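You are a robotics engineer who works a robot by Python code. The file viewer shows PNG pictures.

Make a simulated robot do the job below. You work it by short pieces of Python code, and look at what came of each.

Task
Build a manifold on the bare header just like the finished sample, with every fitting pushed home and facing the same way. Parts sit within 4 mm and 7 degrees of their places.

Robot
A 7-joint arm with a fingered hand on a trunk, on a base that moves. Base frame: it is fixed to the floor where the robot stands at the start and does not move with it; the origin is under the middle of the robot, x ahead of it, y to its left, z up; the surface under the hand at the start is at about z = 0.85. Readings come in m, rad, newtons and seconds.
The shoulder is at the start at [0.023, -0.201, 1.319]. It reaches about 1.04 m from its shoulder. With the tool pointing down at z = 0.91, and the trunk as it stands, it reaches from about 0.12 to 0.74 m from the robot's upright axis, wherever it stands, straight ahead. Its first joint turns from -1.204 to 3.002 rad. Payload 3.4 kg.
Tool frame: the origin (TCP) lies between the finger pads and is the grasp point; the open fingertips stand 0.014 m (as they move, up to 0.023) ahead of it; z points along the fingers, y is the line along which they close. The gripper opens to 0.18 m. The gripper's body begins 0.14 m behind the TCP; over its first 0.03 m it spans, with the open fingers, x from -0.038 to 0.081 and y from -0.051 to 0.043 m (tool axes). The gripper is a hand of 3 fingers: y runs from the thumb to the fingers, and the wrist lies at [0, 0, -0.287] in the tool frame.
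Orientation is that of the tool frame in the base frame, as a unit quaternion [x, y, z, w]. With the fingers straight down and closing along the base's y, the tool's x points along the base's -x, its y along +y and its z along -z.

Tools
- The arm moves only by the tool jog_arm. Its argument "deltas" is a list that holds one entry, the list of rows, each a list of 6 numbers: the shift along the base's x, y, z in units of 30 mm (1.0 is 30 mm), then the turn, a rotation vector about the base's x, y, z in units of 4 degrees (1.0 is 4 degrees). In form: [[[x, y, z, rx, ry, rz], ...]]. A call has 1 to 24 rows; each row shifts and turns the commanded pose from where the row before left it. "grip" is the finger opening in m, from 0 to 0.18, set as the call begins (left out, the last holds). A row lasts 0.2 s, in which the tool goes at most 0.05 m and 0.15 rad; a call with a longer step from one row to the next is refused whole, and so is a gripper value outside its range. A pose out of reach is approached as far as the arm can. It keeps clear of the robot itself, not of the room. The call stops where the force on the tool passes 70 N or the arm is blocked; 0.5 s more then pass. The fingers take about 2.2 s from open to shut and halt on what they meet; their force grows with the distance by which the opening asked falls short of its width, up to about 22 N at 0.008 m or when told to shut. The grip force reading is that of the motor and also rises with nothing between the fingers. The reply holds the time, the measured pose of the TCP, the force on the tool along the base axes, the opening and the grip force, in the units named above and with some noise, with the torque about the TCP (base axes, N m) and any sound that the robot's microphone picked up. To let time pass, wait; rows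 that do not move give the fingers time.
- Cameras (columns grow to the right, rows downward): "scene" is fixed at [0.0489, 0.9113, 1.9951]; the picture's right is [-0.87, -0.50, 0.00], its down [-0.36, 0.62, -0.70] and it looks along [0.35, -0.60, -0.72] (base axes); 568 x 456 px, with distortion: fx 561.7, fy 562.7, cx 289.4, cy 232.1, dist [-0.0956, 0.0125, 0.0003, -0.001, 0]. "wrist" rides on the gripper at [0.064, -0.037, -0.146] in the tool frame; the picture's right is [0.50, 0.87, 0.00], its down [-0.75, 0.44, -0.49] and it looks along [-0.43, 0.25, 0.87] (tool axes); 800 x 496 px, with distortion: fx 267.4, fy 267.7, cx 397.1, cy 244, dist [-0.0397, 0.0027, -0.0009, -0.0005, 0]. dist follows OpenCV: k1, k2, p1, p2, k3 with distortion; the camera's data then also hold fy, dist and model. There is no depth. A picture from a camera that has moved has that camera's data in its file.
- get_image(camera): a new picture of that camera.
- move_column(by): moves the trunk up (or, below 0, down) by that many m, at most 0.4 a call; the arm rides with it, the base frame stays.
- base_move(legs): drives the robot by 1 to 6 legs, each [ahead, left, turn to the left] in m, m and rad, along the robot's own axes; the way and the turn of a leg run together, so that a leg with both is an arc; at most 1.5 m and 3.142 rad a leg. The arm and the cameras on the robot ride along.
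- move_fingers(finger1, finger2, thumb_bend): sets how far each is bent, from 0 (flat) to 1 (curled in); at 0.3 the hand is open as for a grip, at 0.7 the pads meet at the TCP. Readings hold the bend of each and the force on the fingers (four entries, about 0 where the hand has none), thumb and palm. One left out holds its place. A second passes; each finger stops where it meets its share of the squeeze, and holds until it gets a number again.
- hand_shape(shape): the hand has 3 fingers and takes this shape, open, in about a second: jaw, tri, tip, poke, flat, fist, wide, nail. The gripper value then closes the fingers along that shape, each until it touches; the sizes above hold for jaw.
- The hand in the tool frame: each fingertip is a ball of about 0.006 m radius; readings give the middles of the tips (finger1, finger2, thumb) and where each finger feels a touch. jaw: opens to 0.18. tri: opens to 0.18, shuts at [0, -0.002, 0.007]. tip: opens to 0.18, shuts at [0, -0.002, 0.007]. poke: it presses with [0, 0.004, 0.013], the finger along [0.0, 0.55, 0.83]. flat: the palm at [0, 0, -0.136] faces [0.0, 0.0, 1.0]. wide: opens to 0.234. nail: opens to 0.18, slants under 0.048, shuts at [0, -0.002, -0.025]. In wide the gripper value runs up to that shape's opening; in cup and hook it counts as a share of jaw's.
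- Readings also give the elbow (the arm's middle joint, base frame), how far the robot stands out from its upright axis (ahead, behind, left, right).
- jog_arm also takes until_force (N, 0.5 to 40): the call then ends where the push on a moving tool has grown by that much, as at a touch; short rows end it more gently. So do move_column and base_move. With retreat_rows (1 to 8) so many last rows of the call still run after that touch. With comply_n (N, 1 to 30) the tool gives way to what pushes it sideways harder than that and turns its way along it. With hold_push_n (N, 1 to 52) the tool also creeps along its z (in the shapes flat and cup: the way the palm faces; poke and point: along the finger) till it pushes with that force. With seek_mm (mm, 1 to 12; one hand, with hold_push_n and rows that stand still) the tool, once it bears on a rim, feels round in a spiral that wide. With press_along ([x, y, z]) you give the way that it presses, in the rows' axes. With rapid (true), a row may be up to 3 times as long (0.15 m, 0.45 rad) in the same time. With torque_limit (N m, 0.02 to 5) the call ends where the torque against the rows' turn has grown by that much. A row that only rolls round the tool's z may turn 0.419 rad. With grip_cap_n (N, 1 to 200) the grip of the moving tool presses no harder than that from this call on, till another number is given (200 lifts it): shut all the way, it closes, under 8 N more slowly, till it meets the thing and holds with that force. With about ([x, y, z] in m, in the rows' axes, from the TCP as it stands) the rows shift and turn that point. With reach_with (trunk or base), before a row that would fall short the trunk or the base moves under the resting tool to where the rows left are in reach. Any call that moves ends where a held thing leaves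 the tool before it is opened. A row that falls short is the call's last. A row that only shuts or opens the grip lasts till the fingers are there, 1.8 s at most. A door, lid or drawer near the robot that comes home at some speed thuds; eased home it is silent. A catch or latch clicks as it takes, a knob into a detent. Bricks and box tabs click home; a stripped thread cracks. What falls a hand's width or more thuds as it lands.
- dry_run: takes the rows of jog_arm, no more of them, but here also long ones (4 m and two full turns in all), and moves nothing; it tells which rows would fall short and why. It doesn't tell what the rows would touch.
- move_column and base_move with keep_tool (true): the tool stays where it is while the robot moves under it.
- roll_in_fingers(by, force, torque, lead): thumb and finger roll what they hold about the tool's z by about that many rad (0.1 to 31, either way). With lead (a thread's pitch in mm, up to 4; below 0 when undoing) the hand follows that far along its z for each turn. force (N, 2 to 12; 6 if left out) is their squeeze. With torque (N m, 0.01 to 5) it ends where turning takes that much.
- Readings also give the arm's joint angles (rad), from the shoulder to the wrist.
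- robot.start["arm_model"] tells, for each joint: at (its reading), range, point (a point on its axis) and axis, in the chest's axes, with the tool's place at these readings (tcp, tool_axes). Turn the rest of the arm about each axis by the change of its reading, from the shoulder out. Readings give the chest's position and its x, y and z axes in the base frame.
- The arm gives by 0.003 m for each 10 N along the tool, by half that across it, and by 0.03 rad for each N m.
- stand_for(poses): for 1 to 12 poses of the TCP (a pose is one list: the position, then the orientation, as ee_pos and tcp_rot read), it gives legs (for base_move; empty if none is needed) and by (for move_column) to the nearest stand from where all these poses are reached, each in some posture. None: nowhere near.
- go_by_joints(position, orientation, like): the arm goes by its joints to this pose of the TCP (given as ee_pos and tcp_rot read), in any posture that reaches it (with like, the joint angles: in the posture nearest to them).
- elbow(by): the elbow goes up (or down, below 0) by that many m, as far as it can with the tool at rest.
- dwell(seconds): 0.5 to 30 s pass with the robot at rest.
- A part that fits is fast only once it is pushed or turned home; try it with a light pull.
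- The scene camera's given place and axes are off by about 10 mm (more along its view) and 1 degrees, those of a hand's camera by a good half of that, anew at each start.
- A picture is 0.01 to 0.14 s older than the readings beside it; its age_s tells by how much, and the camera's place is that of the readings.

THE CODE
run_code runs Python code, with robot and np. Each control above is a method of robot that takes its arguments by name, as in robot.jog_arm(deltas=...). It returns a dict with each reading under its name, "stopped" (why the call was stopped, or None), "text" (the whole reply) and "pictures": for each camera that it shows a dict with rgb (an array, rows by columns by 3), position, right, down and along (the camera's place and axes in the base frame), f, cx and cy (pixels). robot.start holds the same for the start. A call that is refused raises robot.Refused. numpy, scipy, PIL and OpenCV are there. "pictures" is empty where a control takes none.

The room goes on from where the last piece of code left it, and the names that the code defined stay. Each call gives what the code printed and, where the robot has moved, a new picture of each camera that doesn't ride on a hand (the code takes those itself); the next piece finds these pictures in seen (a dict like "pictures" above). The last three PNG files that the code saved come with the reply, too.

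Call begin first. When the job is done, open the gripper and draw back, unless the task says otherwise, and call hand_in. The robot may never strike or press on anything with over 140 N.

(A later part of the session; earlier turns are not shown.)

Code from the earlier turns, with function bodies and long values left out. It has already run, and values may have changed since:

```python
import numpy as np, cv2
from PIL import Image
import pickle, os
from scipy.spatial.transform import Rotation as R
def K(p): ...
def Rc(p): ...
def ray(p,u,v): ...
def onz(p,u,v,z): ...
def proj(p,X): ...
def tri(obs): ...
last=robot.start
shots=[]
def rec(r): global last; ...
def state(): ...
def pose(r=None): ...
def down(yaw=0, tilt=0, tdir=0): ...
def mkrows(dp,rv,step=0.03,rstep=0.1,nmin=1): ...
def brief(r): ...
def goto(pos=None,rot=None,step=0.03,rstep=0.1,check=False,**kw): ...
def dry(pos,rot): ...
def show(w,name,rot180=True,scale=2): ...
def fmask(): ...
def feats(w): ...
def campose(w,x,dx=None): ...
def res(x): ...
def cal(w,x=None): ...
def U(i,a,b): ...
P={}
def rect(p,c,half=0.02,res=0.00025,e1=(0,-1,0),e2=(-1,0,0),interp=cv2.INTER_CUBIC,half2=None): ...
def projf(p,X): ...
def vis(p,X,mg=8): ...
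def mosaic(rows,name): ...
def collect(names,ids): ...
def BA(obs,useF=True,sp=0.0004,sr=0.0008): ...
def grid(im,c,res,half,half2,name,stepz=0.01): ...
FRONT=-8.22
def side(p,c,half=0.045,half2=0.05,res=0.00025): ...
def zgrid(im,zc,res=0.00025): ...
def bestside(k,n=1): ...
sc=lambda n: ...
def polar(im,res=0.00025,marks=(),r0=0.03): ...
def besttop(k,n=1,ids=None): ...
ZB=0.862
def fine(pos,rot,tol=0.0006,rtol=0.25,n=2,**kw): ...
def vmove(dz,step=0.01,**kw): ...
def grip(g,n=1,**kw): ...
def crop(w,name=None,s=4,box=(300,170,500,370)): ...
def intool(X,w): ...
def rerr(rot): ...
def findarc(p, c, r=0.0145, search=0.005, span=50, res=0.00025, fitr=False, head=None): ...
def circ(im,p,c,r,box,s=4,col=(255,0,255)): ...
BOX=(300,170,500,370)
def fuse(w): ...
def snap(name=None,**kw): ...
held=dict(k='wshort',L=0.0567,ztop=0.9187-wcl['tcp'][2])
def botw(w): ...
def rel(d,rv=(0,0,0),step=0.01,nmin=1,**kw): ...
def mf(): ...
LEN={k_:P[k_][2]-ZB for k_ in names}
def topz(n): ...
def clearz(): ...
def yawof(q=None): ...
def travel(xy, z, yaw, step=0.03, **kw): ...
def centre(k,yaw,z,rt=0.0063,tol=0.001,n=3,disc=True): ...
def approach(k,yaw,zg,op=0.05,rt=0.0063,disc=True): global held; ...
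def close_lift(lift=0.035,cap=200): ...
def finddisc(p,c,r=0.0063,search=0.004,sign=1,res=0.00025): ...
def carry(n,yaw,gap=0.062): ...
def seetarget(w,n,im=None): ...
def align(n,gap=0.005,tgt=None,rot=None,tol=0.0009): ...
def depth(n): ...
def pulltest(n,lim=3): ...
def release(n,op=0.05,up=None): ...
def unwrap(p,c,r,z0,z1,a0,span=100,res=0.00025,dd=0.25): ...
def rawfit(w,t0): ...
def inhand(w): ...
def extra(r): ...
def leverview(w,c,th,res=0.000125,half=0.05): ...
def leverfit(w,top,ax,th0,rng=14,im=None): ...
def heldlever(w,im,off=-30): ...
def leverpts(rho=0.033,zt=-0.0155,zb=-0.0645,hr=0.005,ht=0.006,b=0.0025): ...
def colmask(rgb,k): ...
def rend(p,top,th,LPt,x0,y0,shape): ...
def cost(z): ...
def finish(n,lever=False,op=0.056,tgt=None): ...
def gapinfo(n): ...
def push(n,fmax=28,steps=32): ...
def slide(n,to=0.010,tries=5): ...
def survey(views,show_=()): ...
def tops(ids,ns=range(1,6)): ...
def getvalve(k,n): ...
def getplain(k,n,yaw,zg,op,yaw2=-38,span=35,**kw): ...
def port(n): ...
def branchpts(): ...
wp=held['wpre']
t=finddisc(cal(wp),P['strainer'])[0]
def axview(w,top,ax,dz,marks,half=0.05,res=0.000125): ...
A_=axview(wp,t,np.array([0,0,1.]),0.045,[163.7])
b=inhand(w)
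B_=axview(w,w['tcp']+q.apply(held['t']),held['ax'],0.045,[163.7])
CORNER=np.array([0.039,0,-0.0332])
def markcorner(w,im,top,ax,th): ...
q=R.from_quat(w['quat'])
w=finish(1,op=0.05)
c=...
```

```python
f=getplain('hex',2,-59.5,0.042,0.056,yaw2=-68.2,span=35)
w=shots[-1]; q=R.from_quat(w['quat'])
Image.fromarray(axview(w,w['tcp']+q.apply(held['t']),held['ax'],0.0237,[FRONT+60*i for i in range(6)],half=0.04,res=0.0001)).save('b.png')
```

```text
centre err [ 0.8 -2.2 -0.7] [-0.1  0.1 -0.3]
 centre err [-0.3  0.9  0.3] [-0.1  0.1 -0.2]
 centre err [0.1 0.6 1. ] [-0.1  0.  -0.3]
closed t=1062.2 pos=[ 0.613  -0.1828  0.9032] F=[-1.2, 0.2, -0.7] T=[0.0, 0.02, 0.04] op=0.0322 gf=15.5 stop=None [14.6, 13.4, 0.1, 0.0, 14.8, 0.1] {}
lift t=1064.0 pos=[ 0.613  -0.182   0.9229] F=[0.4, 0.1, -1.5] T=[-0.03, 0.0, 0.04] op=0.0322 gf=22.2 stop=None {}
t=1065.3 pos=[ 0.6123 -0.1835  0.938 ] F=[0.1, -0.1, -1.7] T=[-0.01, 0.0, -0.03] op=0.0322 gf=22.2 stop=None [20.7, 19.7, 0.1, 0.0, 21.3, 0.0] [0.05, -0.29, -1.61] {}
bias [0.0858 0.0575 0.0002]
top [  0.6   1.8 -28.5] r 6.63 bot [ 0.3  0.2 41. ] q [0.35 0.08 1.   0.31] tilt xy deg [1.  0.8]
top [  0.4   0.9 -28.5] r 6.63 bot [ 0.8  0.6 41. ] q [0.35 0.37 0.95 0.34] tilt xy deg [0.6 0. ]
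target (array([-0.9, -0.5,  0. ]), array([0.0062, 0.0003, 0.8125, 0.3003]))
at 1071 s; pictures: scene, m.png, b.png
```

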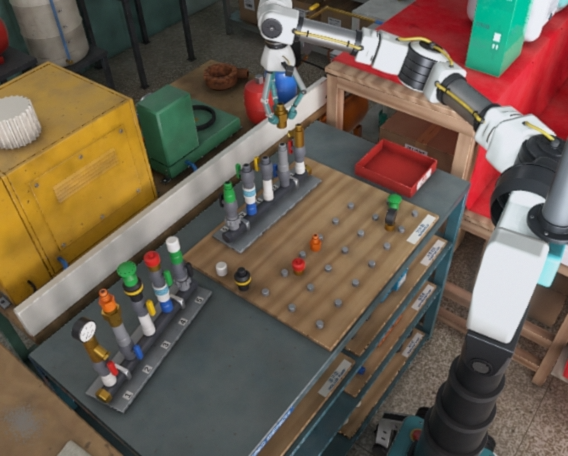

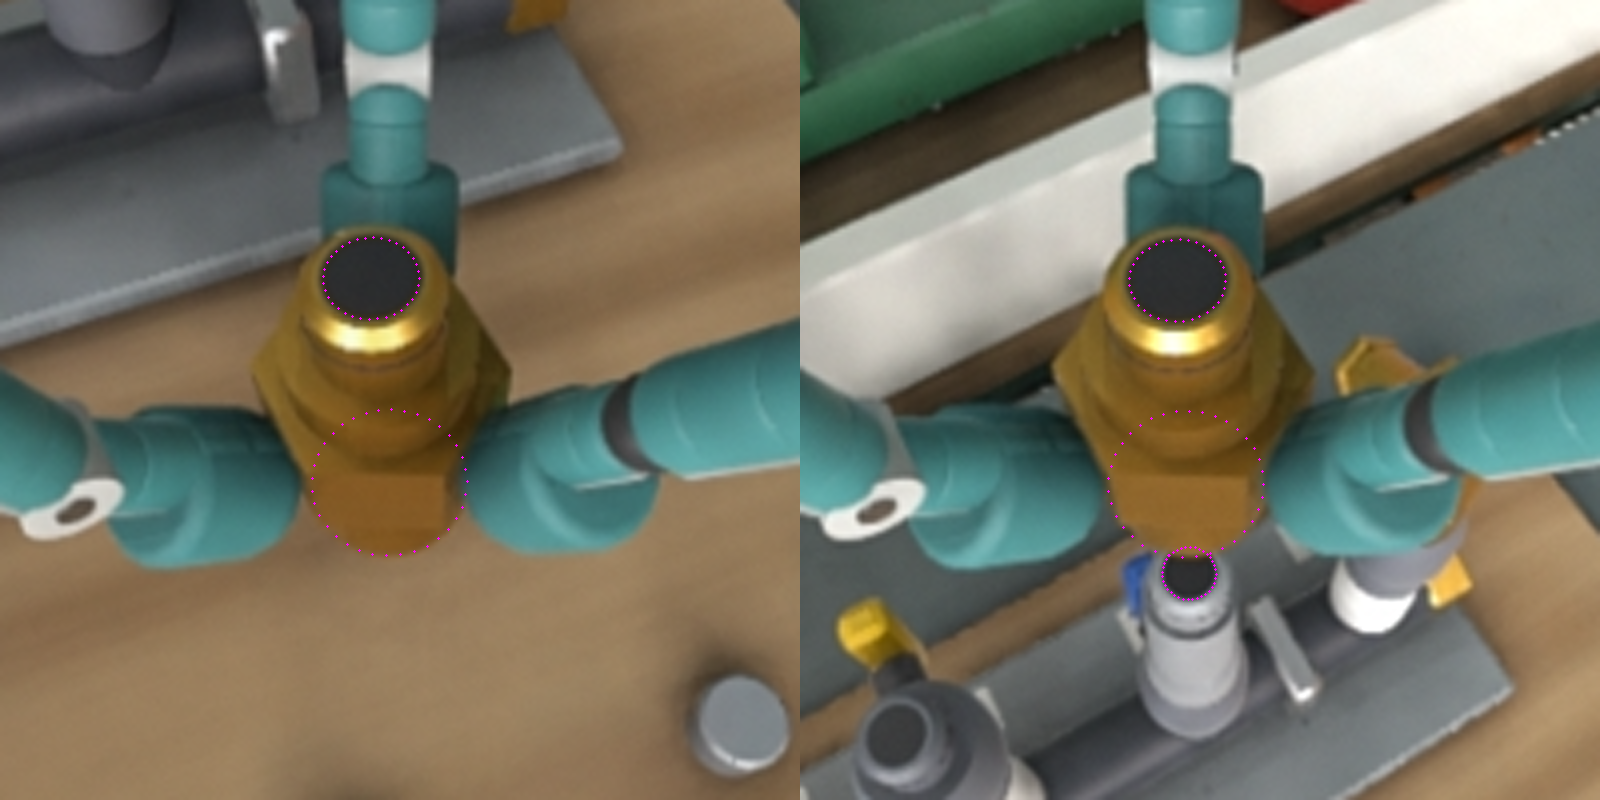

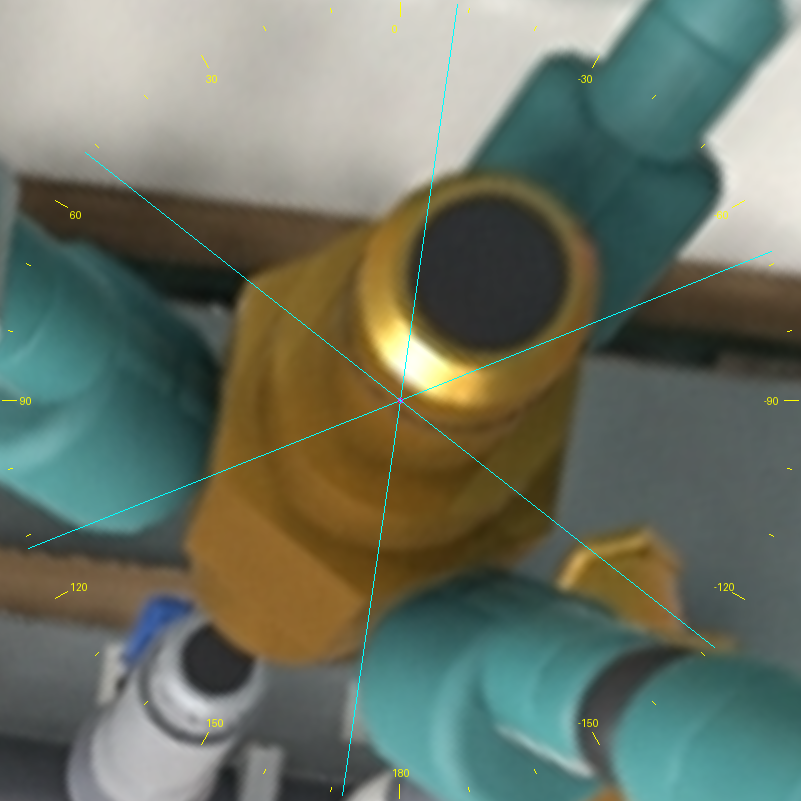

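```python
w=finish(2,op=0.054)
if w is not None:
    os.replace('m.png','a.png')
    z=clearz()+0.045
    vmove(z-pose()[0][2]) if pose()[0][2]<z-0.002 else None
    travel([0.62,0.0],z,-38,grip=0.064)
    travel([0.66,0.18],1.08,-38)
    goto([0.66,0.18,0.975],down(-38),step=0.02); w1=snap()
    goto([0.66,0.18,0.975],down(52),step=0.02); w2=snap()
    ims=[]
    for w_ in (w1,w2):
        f=finddisc(cal(w_),P['reg'],r=0.0068); print(f,P['reg'])
        ims.append(polar(rect(cal(w_),P['reg'],0.03,res=0.000075)))
    mosaic([ims],'m.png')
```

```text
align err [-2.  -0.6  1.7]
 align err [-1.7 -0.2  1.2]
 align err [ 0.9 -0.4  1.4]
 align err [-0.5  1.   1.3]
slide depth 5.4 F [ 0.91  0.22 -0.88] T [0.02, -0.03, 0.0] True {}
slide depth 5.9 F [ 0.52  0.45 -0.56] T [-0.01, -0.04, 0.01] True {}
slide depth 6.0 F [ 0.95 -0.01 -0.65] T [-0.02, -0.03, -0.01] True {}
slide depth 7.1 F [ 0.06  0.43 -0.54] T [0.02, -0.06, 0.0] True {}
slide depth 7.1 F [0.52 0.01 0.03] T [-0.04, 0.0, 0.03] True {}
NOT IN
at 1093 s; pictures: scene, m.png
```

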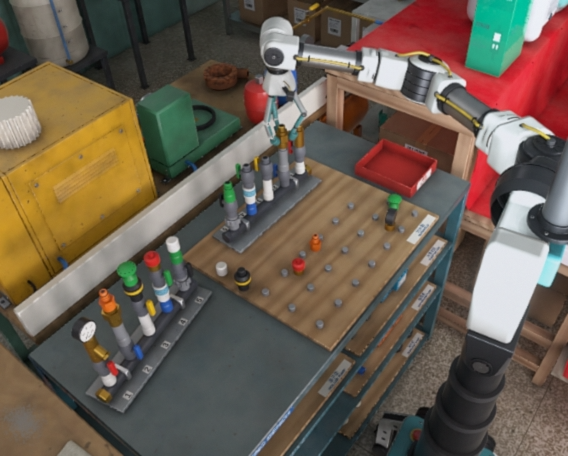

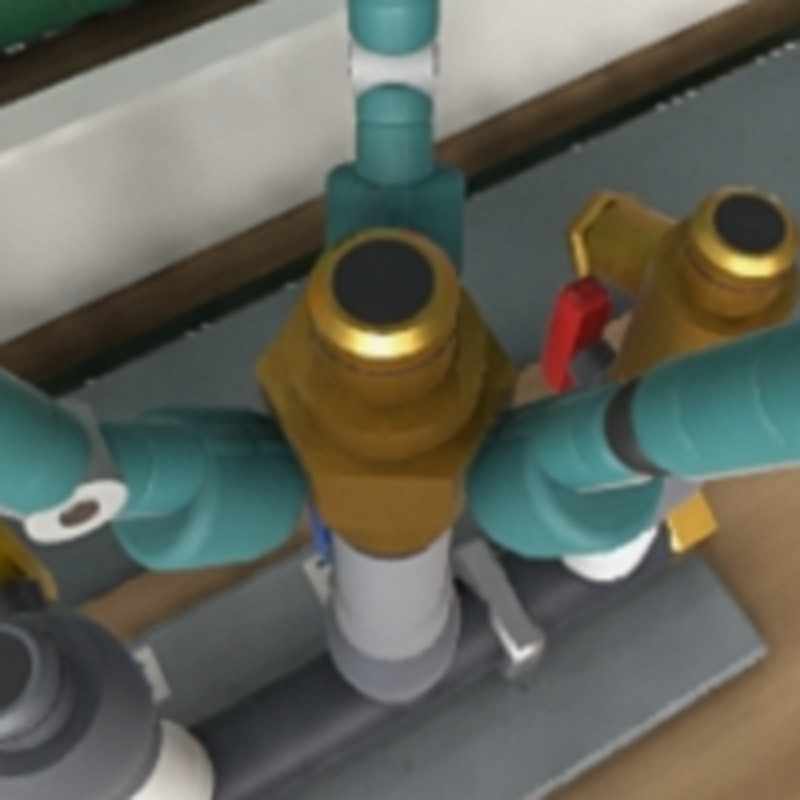

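```python
def slide(n,to=0.010,tries=5):
    f0=mf()
    for i in range(tries):
        f=mf()
        if np.hypot(*f[:2])>1.0:
            d=f[:2]*0.0005; d*=min(1,0.0015/np.linalg.norm(d)); rel(np.r_[d,0],nmin=2)
        r=rel([0,0,-max(0.0005,to-depth(n)/1000)],step=0.002,until_force=3.5); e=extra(r); f=mf()
        print('slide depth',round(depth(n),1),'F',f,'T',last['ft_torque'],bool(r['stopped']),e)
        if depth(n)>to*1000-2.5: return True
        if depth(n)>5.5 and np.hypot(*f[:2])<1.5 and i>=1: return True
        if f[2]>5: return False
    return False
h=push(2)
if h and pulltest(2,lim=4.5):
    a,w=release(2,op=0.054); c=crop(w); f=seetarget(w,2,c)
    mosaic([[c,axview(w,f[0],np.array([0,0,1.]),0.0237,[FRONT+60*i for i in range(6)],half=0.04,res=0.0001)]],'a.png')
    z=clearz()+0.045
    vmove(z-pose()[0][2]) if pose()[0][2]<z-0.002 else None
    travel([0.62,0.0],z,-38,grip=0.064)
    travel([0.66,0.18],1.08,-38)
    goto([0.66,0.18,0.975],down(-38),step=0.02); w1=snap()
    goto([0.66,0.18,0.975],down(52),step=0.02); w2=snap()
    ims=[]
    for w_ in (w1,w2):
        f=finddisc(cal(w_),P['reg'],r=0.0068); print(f,P['reg'])
        ims.append(polar(rect(cal(w_),P['reg'],0.03,res=0.000075)))
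    mosaic([ims],'m.png')
```

```text
push 7.4:3.0 7.6:1.6 10.5:3.8 10.9:4.7 10.2:6.2 10.6:7.8 12.9:9.7 11.5:11.4 11.9:12.4 15.5:13.8{'heard': 'snap'}
pull True [-0.47  0.67 -6.06] depth 15.5 -> 15.3
released t=1119.4 pos=[ 0.7458 -0.1801  1.1465] F=[-0.5, -0.1, -0.2] T=[0.04, -0.02, 0.0] op=0.0538 gf=0.1 stop=None {} {}
target (array([-0.2, -0.1,  0. ]), array([0.0065, 0.0002, 1.    , 0.3631]))
(array([0.6567, 0.1837, 0.9317]), np.float64(0.006534325334967725), np.float64(0.0004948156855820351), np.float64(0.9583333333333334), np.float64(0.08875018855599319)) [0.6578 0.1819 0.9317]
(array([0.657 , 0.1829, 0.9317]), np.float64(0.006946800449162069), np.float64(0.0004818845625409601), np.float64(0.9791666666666666), np.float64(0.1352278374398236)) [0.6578 0.1819 0.9317]
at 1131 s; pictures: scene, a.png, m.png
```

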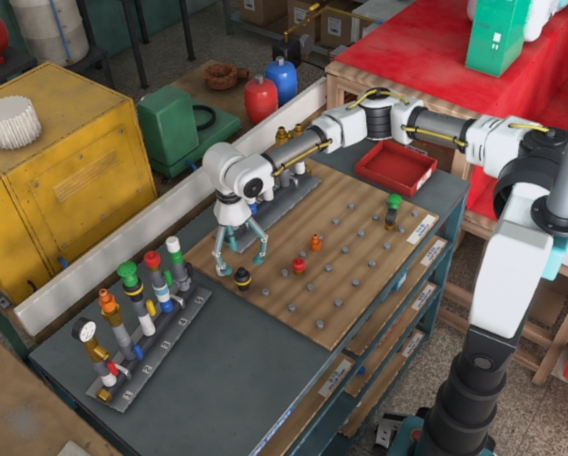

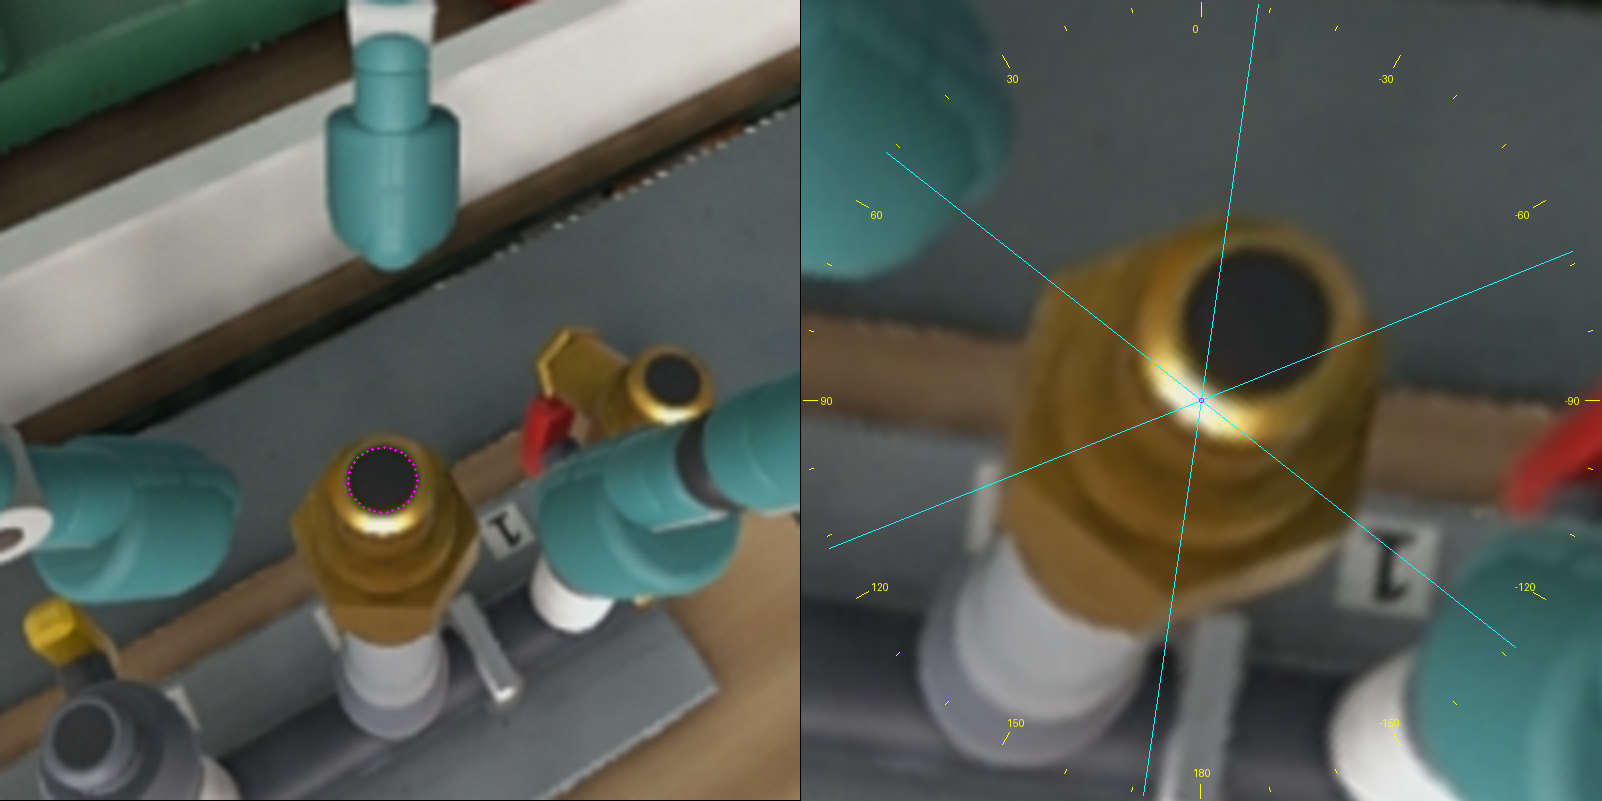

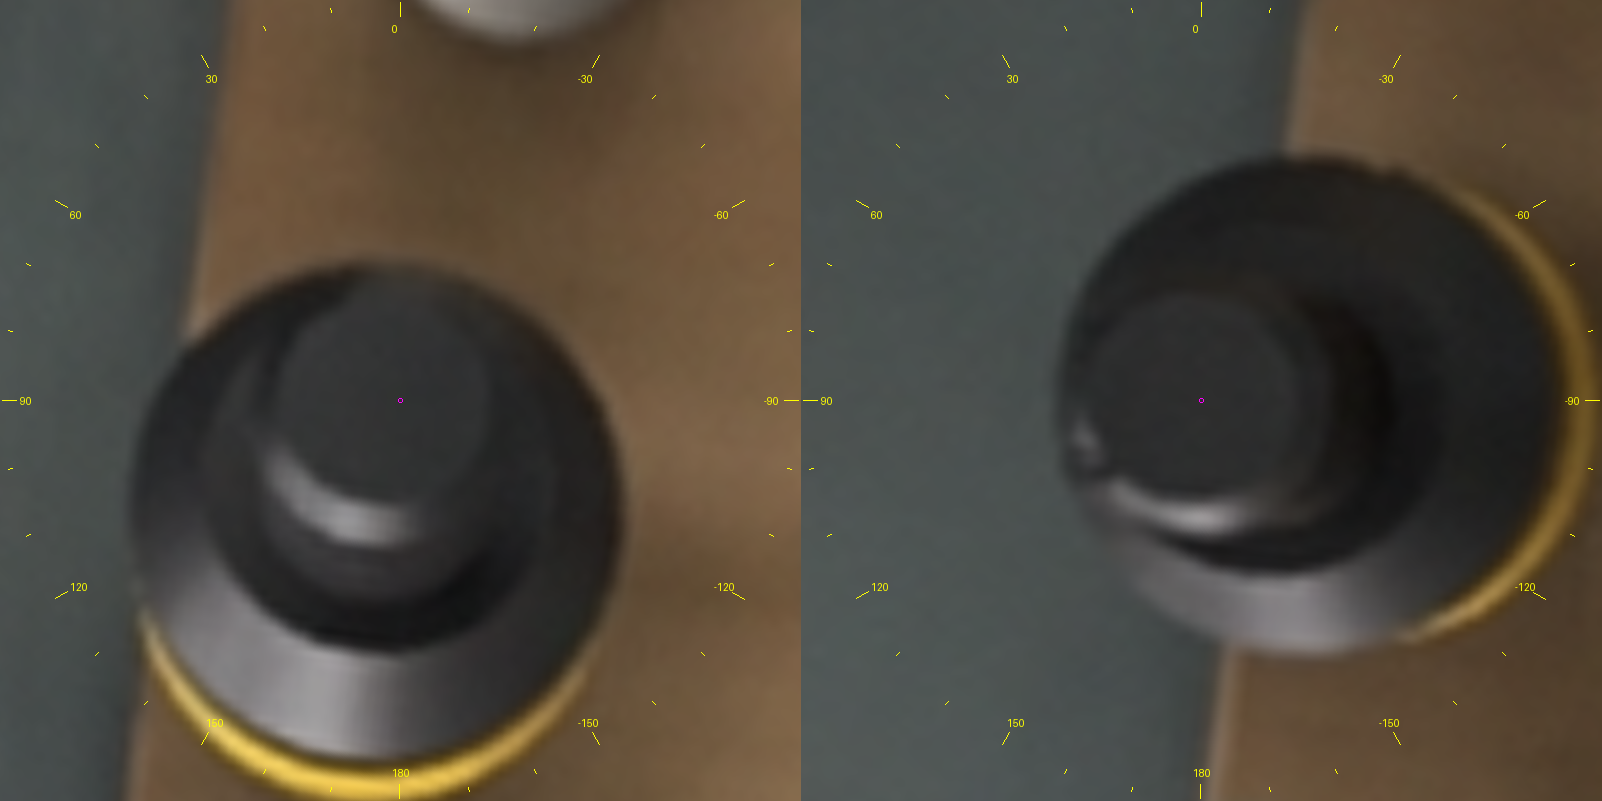

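```python
P['reg']=np.array([0.6577,0.1828,0.9317])
def botonly(w,span=35,dz=0.0,rb=0.0145,search=0.004):
    q=R.from_quat(w['quat']); zb=held['L']-held['ztop']
    c=w['tcp']+q.apply([*held.get('b',[0,0.001])[:2],zb-dz])
    b=findarc(cal(w),c,r=rb,span=span,search=search)
    bt=intool(b[0],w); 
    print('bot',np.round(bt*1000,1),'q',np.round([b[2]*1000,b[3],b[4]],2))
    im=crop(w); circ(im,cal(w),b[0],rb,BOX); circ(im,cal(w),b[0]+[0,0,held['L']-dz],0.0068,BOX,col=(0,255,255))
    return bt,im
goto([0.6577,0.1828,0.975],down(-38))
def approach2(k,yaw,zg,op,low=True):
    # as approach, for parts without a clear bore; starts above the part
    global held
    zh=ZB+LEN[k]+0.03
    goto(np.r_[P[k][:2],zh],down(yaw),step=0.02,grip=op)
    centre(k,yaw,zh,tol=0.0015,n=2,disc=False)
    r=vmove(ZB+zg-pose()[0][2],step=0.004,until_force=3)
    if r['stopped']: raise RuntimeError(r['text'])
    w=centre(k,yaw,ZB+zg,disc=False)
    held=dict(k=k,L=LEN[k],ztop=ZB+LEN[k]-w['tcp'][2],wpre=w,b=np.zeros(3))
    return w
wp=approach2('reg',-38,0.045,0.064)
bt,a=botonly(wp); print('expected',intool(np.r_[P['reg'][:2],ZB],wp)*1000)
w=close_lift(); bt,b=botonly(w); held['b']=bt
mosaic([[a,b]],'m.png')
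```

```text
centre err [-0.7 -0.6  0.5] [0.1 0.1 0.1]
 centre err [-1.5 -0.4 -1.2] [0.1 0.1 0.1]
 centre err [0.2 0.3 0. ] [0.1 0.1 0.1]
bot [-3.4  2.4 45. ] q [0.39 1.   0.44]
expected [ 0.1488  0.3358 44.9788]
closed t=1143.4 pos=[0.657  0.183  0.9063] F=[0.4, 0.9, 0.2] T=[0.01, -0.02, 0.0] op=0.0381 gf=21.9 stop=None [19.3, 20.0, 0.0, 0.0, 20.5, 0.0] {}
lift t=1145.5 pos=[0.6572 0.1825 0.9276] F=[0.8, 0.4, -0.5] T=[0.0, -0.03, -0.02] op=0.0382 gf=21.7 stop=None {}
t=1147.1 pos=[0.6569 0.1817 0.9426] F=[-0.2, 0.3, -0.5] T=[0.0, 0.02, 0.01] op=0.0382 gf=22.4 stop=None [18.9, 20.6, 0.0, 0.1, 20.9, 0.1] [0.45, 0.29, -0.42] {}
bot [-0.4  1.5 45. ] q [0.07 1.   0.36]
at 1147 s; pictures: scene, m.png
```

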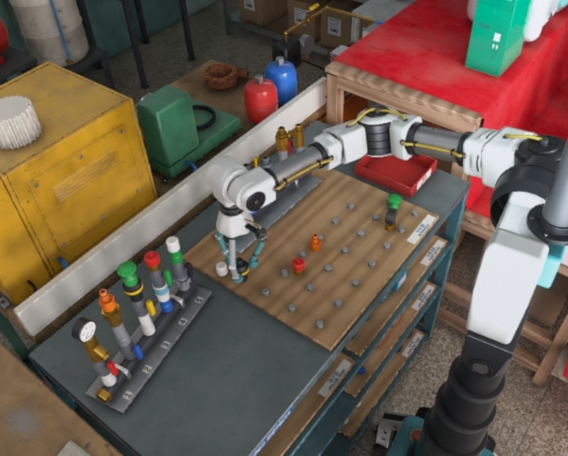

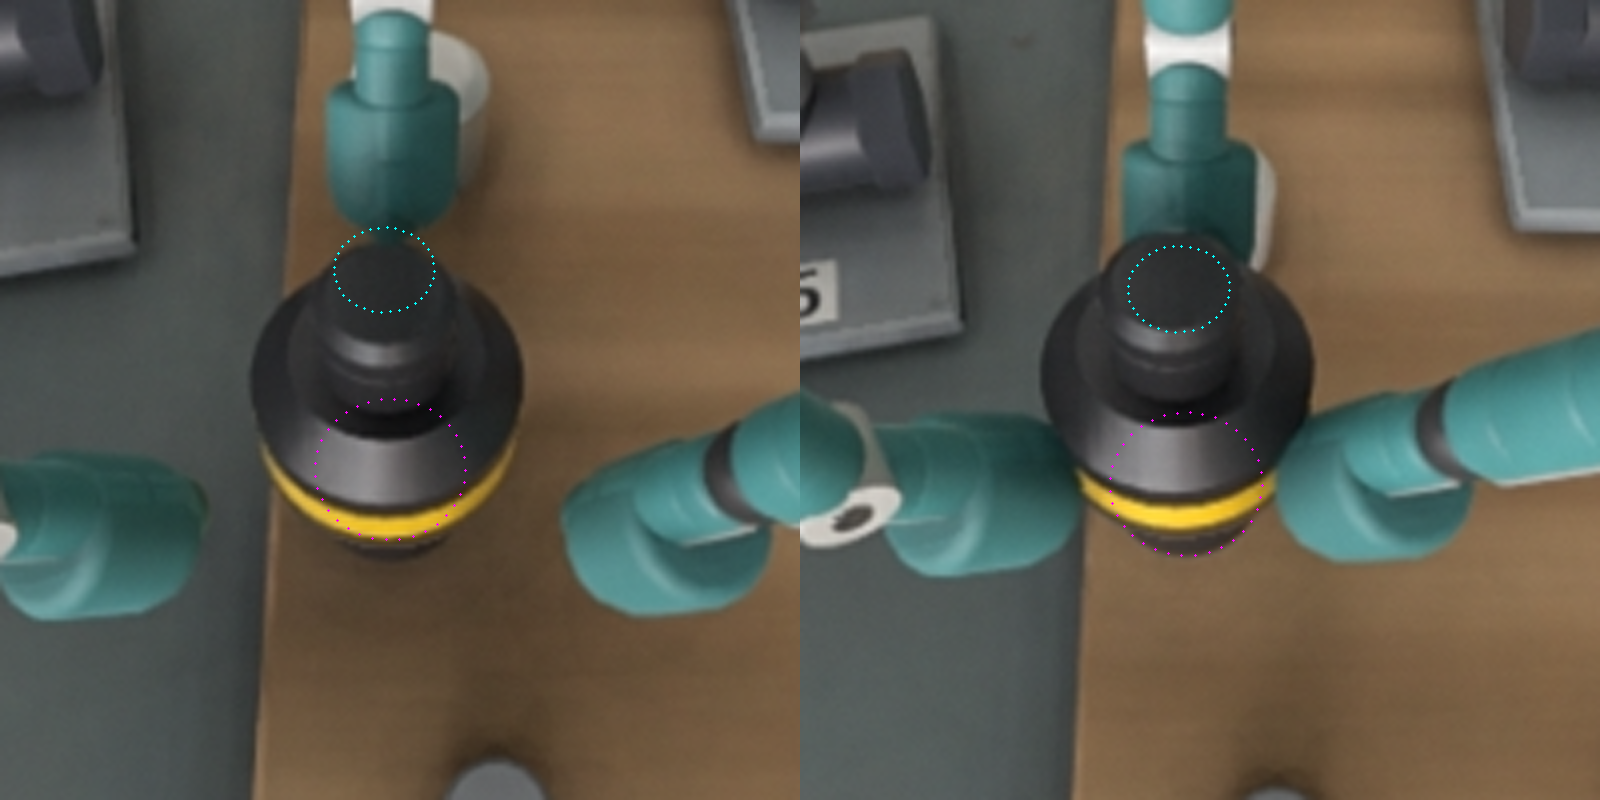

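```python
w=carry(3,-48); bt,c=botonly(w,search=0.002); f=seetarget(w,3,c)
mosaic([[c]],'m.png')
```

```text
bot [-4.8 -0.  45. ] q [0.32 0.56 0.3 ]
target (array([-0.7,  0.3,  0. ]), array([0.0064, 0.0002, 1.    , 0.2691]))
at 1156 s; pictures: scene, m.png
```

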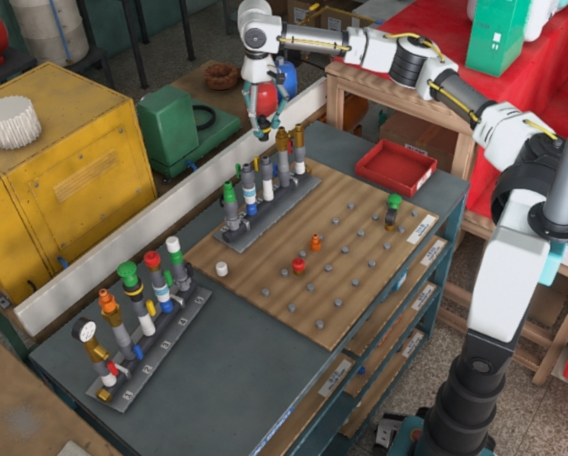

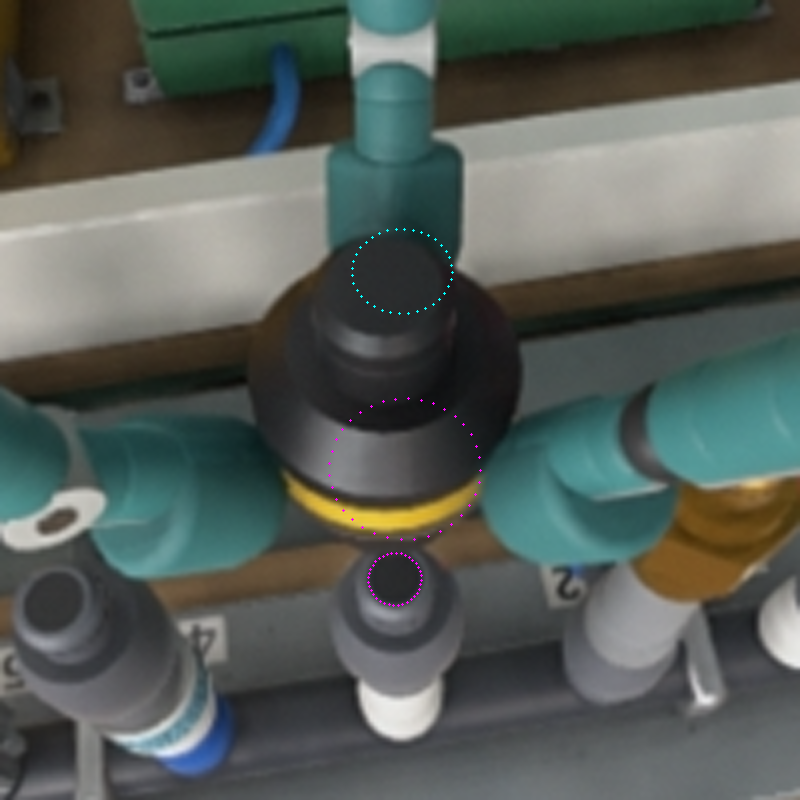

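```python
held['b']=np.array([-0.0008,0.0008,0.045])
w=finish(3,op=0.058)
if w is not None:
    os.replace('m.png','a.png')
    z=clearz()+0.045
    vmove(z-pose()[0][2]) if pose()[0][2]<z-0.002 else None
    travel([0.68,0.10],z,-38,grip=0.048)
    travel(P['cap'][:2],z,-38)
    goto(np.r_[P['cap'][:2],0.93],down(-38),step=0.02); w1=snap()
    print(last['joint angles'],last['elbow'])
    b=findarc(cal(w1),np.r_[P['cap'][:2],ZB],span=60); print(b,P['cap'])
    mosaic([[crop(w1),polar(rect(cal(w1),np.r_[b[0][:2],0.889],0.03,res=0.000075))]],'m.png')
```

```text
align err [0.2 1.7 1.1]
 align err [-0.6  0.1  1. ]
slide depth 10.4 F [-0.86 -0.61 -0.38] T [0.02, 0.04, -0.02] False {}
push 12.0:0.4 13.0:0.2 14.7:0.4 16.0:0.6 16.2:3.0 16.3:4.8{'heard': 'snap'} 16.5:7.8
pull True [-0.55 -0.51 -3.03] depth 16.5 -> 15.7
released t=1186.1 pos=[ 0.756  -0.1048  1.1479] F=[-0.1, 0.7, -0.2] T=[0.04, -0.01, 0.03] op=0.0586 gf=0.1 stop=None {} {}
target (array([-1. ,  1.1,  0. ]), array([0.0064, 0.0006, 0.8125, 0.09  ]))
[1.396, 0.141, -1.545, 1.073, 1.41, -1.484, 0.024] [0.4482, -0.0579, 1.2563]
(array([0.737 , 0.1679, 0.862 ]), 0.0145, np.float64(5.855576189860991e-05), np.float64(1.0), np.float64(0.5032784756344086)) [0.7389 0.1658 0.8848]
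at 1194 s; pictures: scene, a.png, m.png
```

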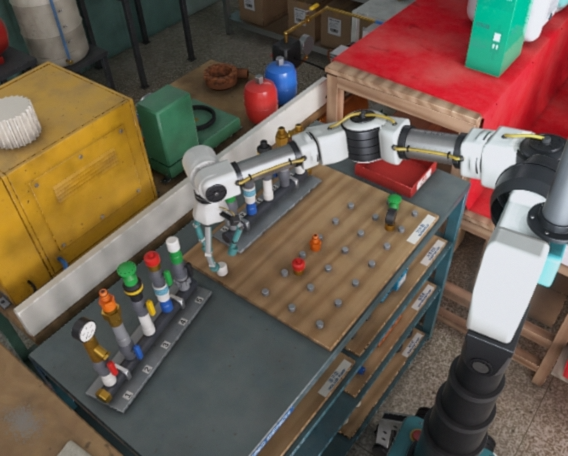

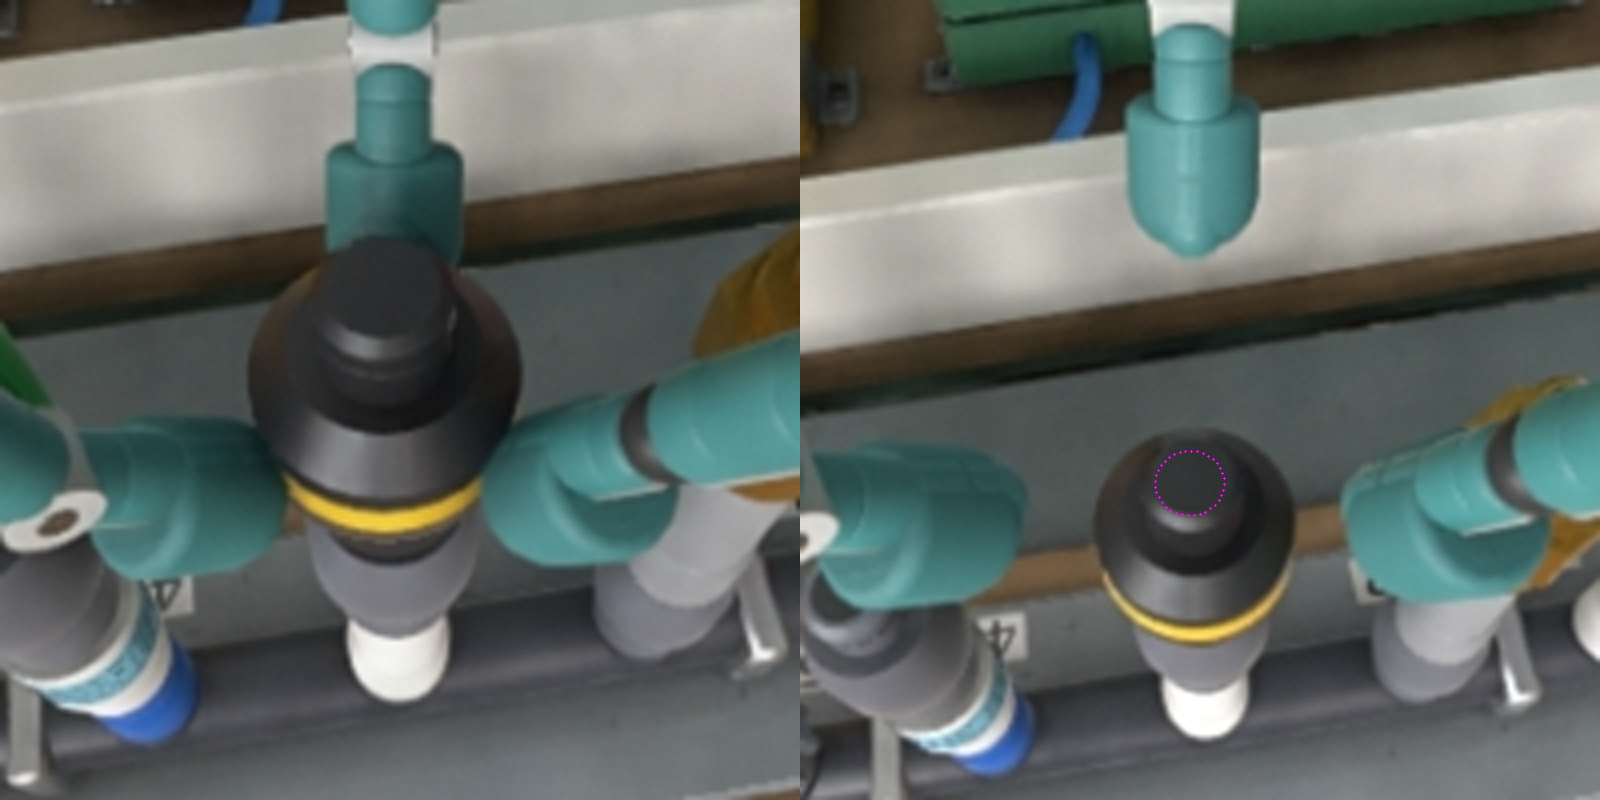

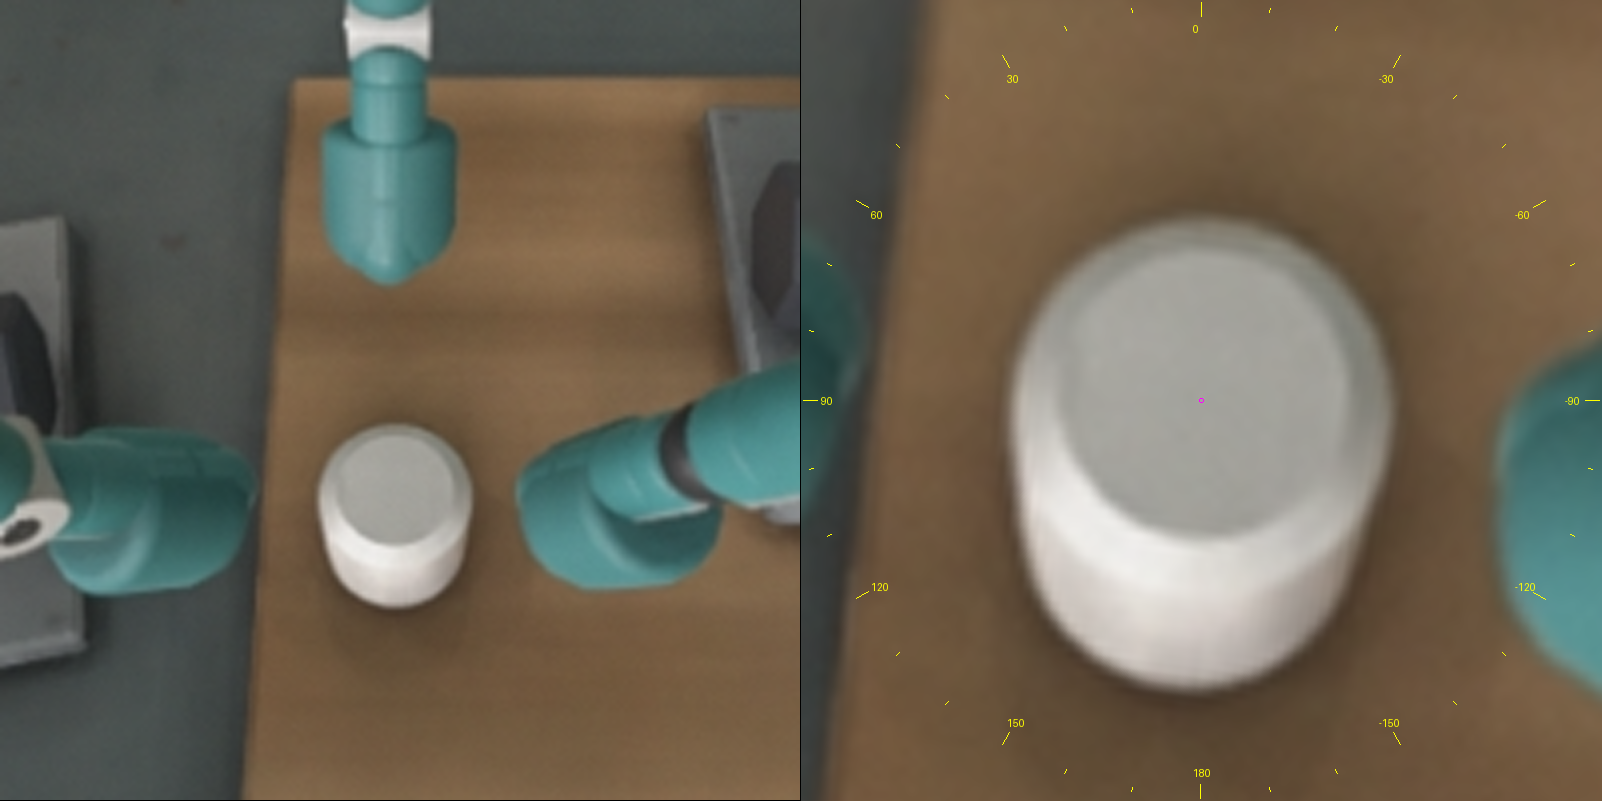

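```python
P['cap']=np.array([0.7375,0.1678,0.8895]); LEN['cap']=0.0275
wp=approach2('cap',-38,0.021,0.048)
bt,a=botonly(wp,span=45); print('expected',intool(np.r_[P['cap'][:2],ZB],wp)*1000)
w=close_lift(); bt,b=botonly(w); held['b']=bt
w=carry(5,-68); bt,c=botonly(w); f=seetarget(w,5,c)
mosaic([[b,c]],'m.png')
```

```text
centre err [-0.1 -0.4 -0.7] [-0.2 -0.1 -0. ]
 centre err [ 0.4 -0.6  1.2] [-0.1 -0.  -0.1]
bot [-0.3 -0.7 19.8] q [0.07 1.   0.52]
expected [-0.7559 -0.2297 19.7547]
closed t=1199.9 pos=[0.7362 0.169  0.8812] F=[-0.8, 0.5, -0.7] T=[-0.01, 0.0, -0.02] op=0.0273 gf=15.1 stop=None [14.8, 14.9, 0.0, 0.1, 15.8, 0.0] {}
lift t=1201.7 pos=[0.7367 0.168  0.9022] F=[-0.1, -0.9, 0.0] T=[0.02, 0.02, 0.02] op=0.0273 gf=15.0 stop=None {}
t=1203.1 pos=[0.7373 0.1679 0.916 ] F=[-0.2, 0.3, 0.0] T=[0.01, -0.01, 0.03] op=0.0273 gf=15.8 stop=None [14.4, 14.3, 0.1, 0.0, 15.3, 0.0] [-0.13, 0.12, -0.26] {}
bot [ 1.8 -1.4 19.8] q [0.05 1.   0.54]
bot [ 2.  -2.2 19.8] q [0.11 1.   0.6 ]
target (array([0.1, 0.5, 0. ]), array([0.0064, 0.0002, 1.    , 0.3446]))
at 1211 s; pictures: scene, m.png
```

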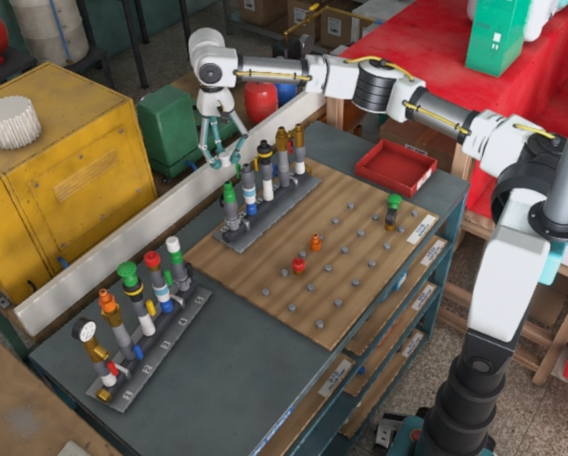

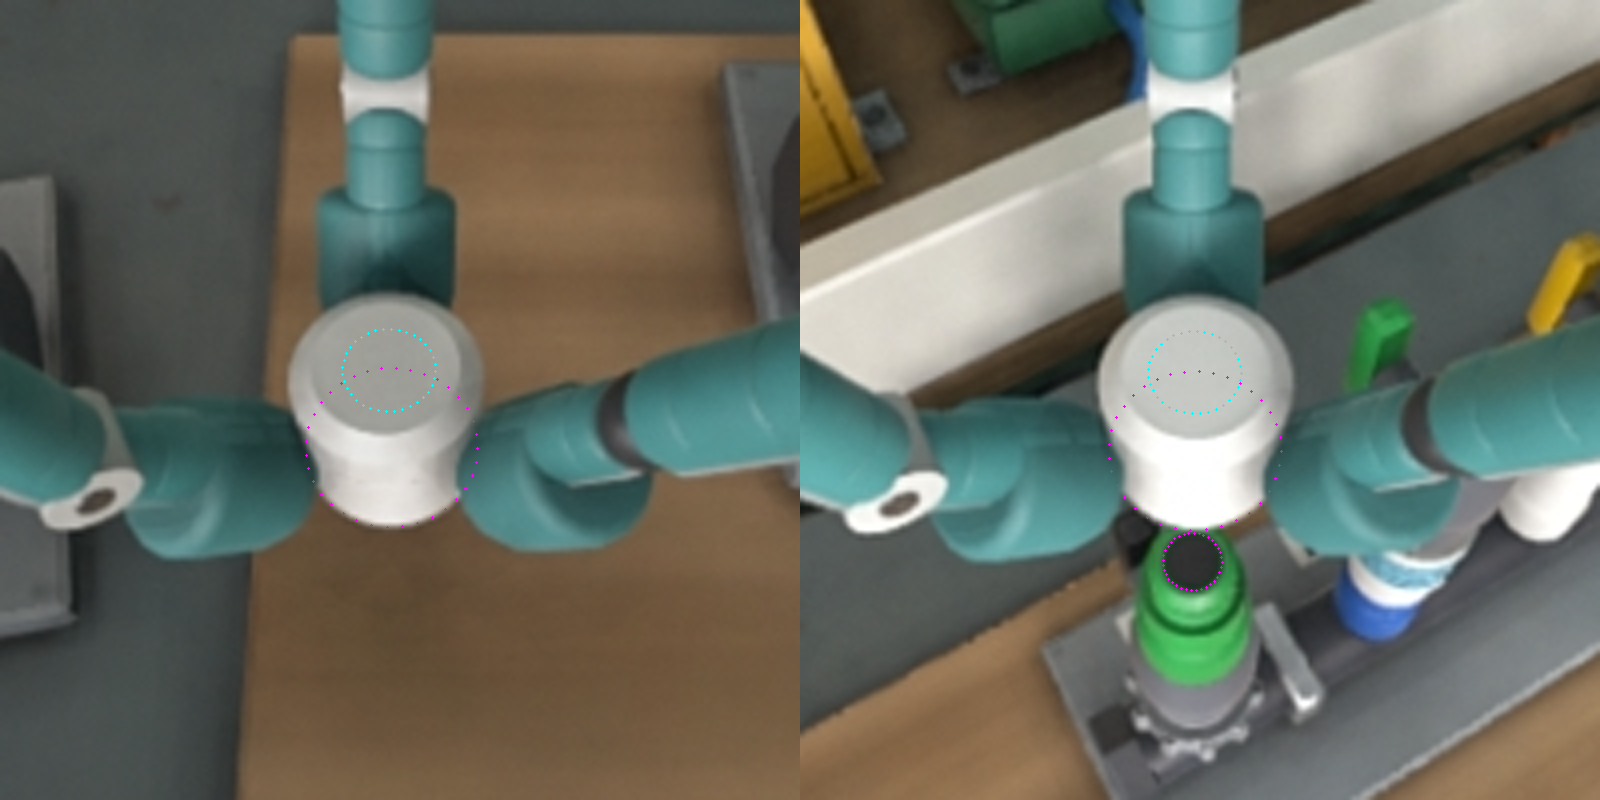

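```python
held['b']=np.array([0.0016,-0.0017,0.0198])
def hover(k,yaw,op,dz=0.045,via=None):
    z=clearz()+0.045
    if pose()[0][2]<z-0.002: vmove(z-pose()[0][2],step=0.015)
    travel(P[k][:2],z,yaw,grip=op)
    goto(np.r_[P[k][:2],ZB+LEN[k]+dz],down(yaw),step=0.02)
    return snap()
w=finish(5,op=0.048)
if w is not None:
    os.replace('m.png','a.png')
    w1=hover('vent',-38,0.054)
    b=findarc(cal(w1),np.r_[P['vent'][:2],ZB],span=50); print(b,P['vent'])
    mosaic([[crop(w1),polar(rect(cal(w1),np.r_[b[0][:2],0.9075],0.03,res=0.000075))]],'m.png')
```

```text
align err [ 0.1  0.6 -0.9]
slide depth 7.7 F [ 0.63 -0.08  1.66] T [0.02, 0.0, 0.04] True {}
push 8.0:2.3 8.2:3.8 10.1:5.4 11.4:3.5 11.9:5.7 11.8:7.4 12.8:9.3 13.4:10.6 13.9:12.6 14.9:14.0 15.3:15.9 20.1:11.9{'heard': 'snap'}
pull True [-0.11 -0.4  -4.75] depth 20.1 -> 18.2
released t=1243.2 pos=[0.7781 0.0438 1.1186] F=[0.1, 0.1, 0.0] T=[0.04, -0.02, 0.03] op=0.0477 gf=0.0 stop=None {} {}
target (array([-4.6,  4.8,  0. ]), array([0.0064, 0.0007, 0.75  , 0.0365]))
goto off by [-0.0004  0.0007  0.0041] 0.2200699165675542
(array([0.561 , 0.0687, 0.862 ]), 0.0145, np.float64(0.00036273262623020506), np.float64(0.9512195121951219), np.float64(0.2795468101279755)) [0.56   0.0673 0.9065]
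at 1250 s; pictures: scene, a.png, m.png
```

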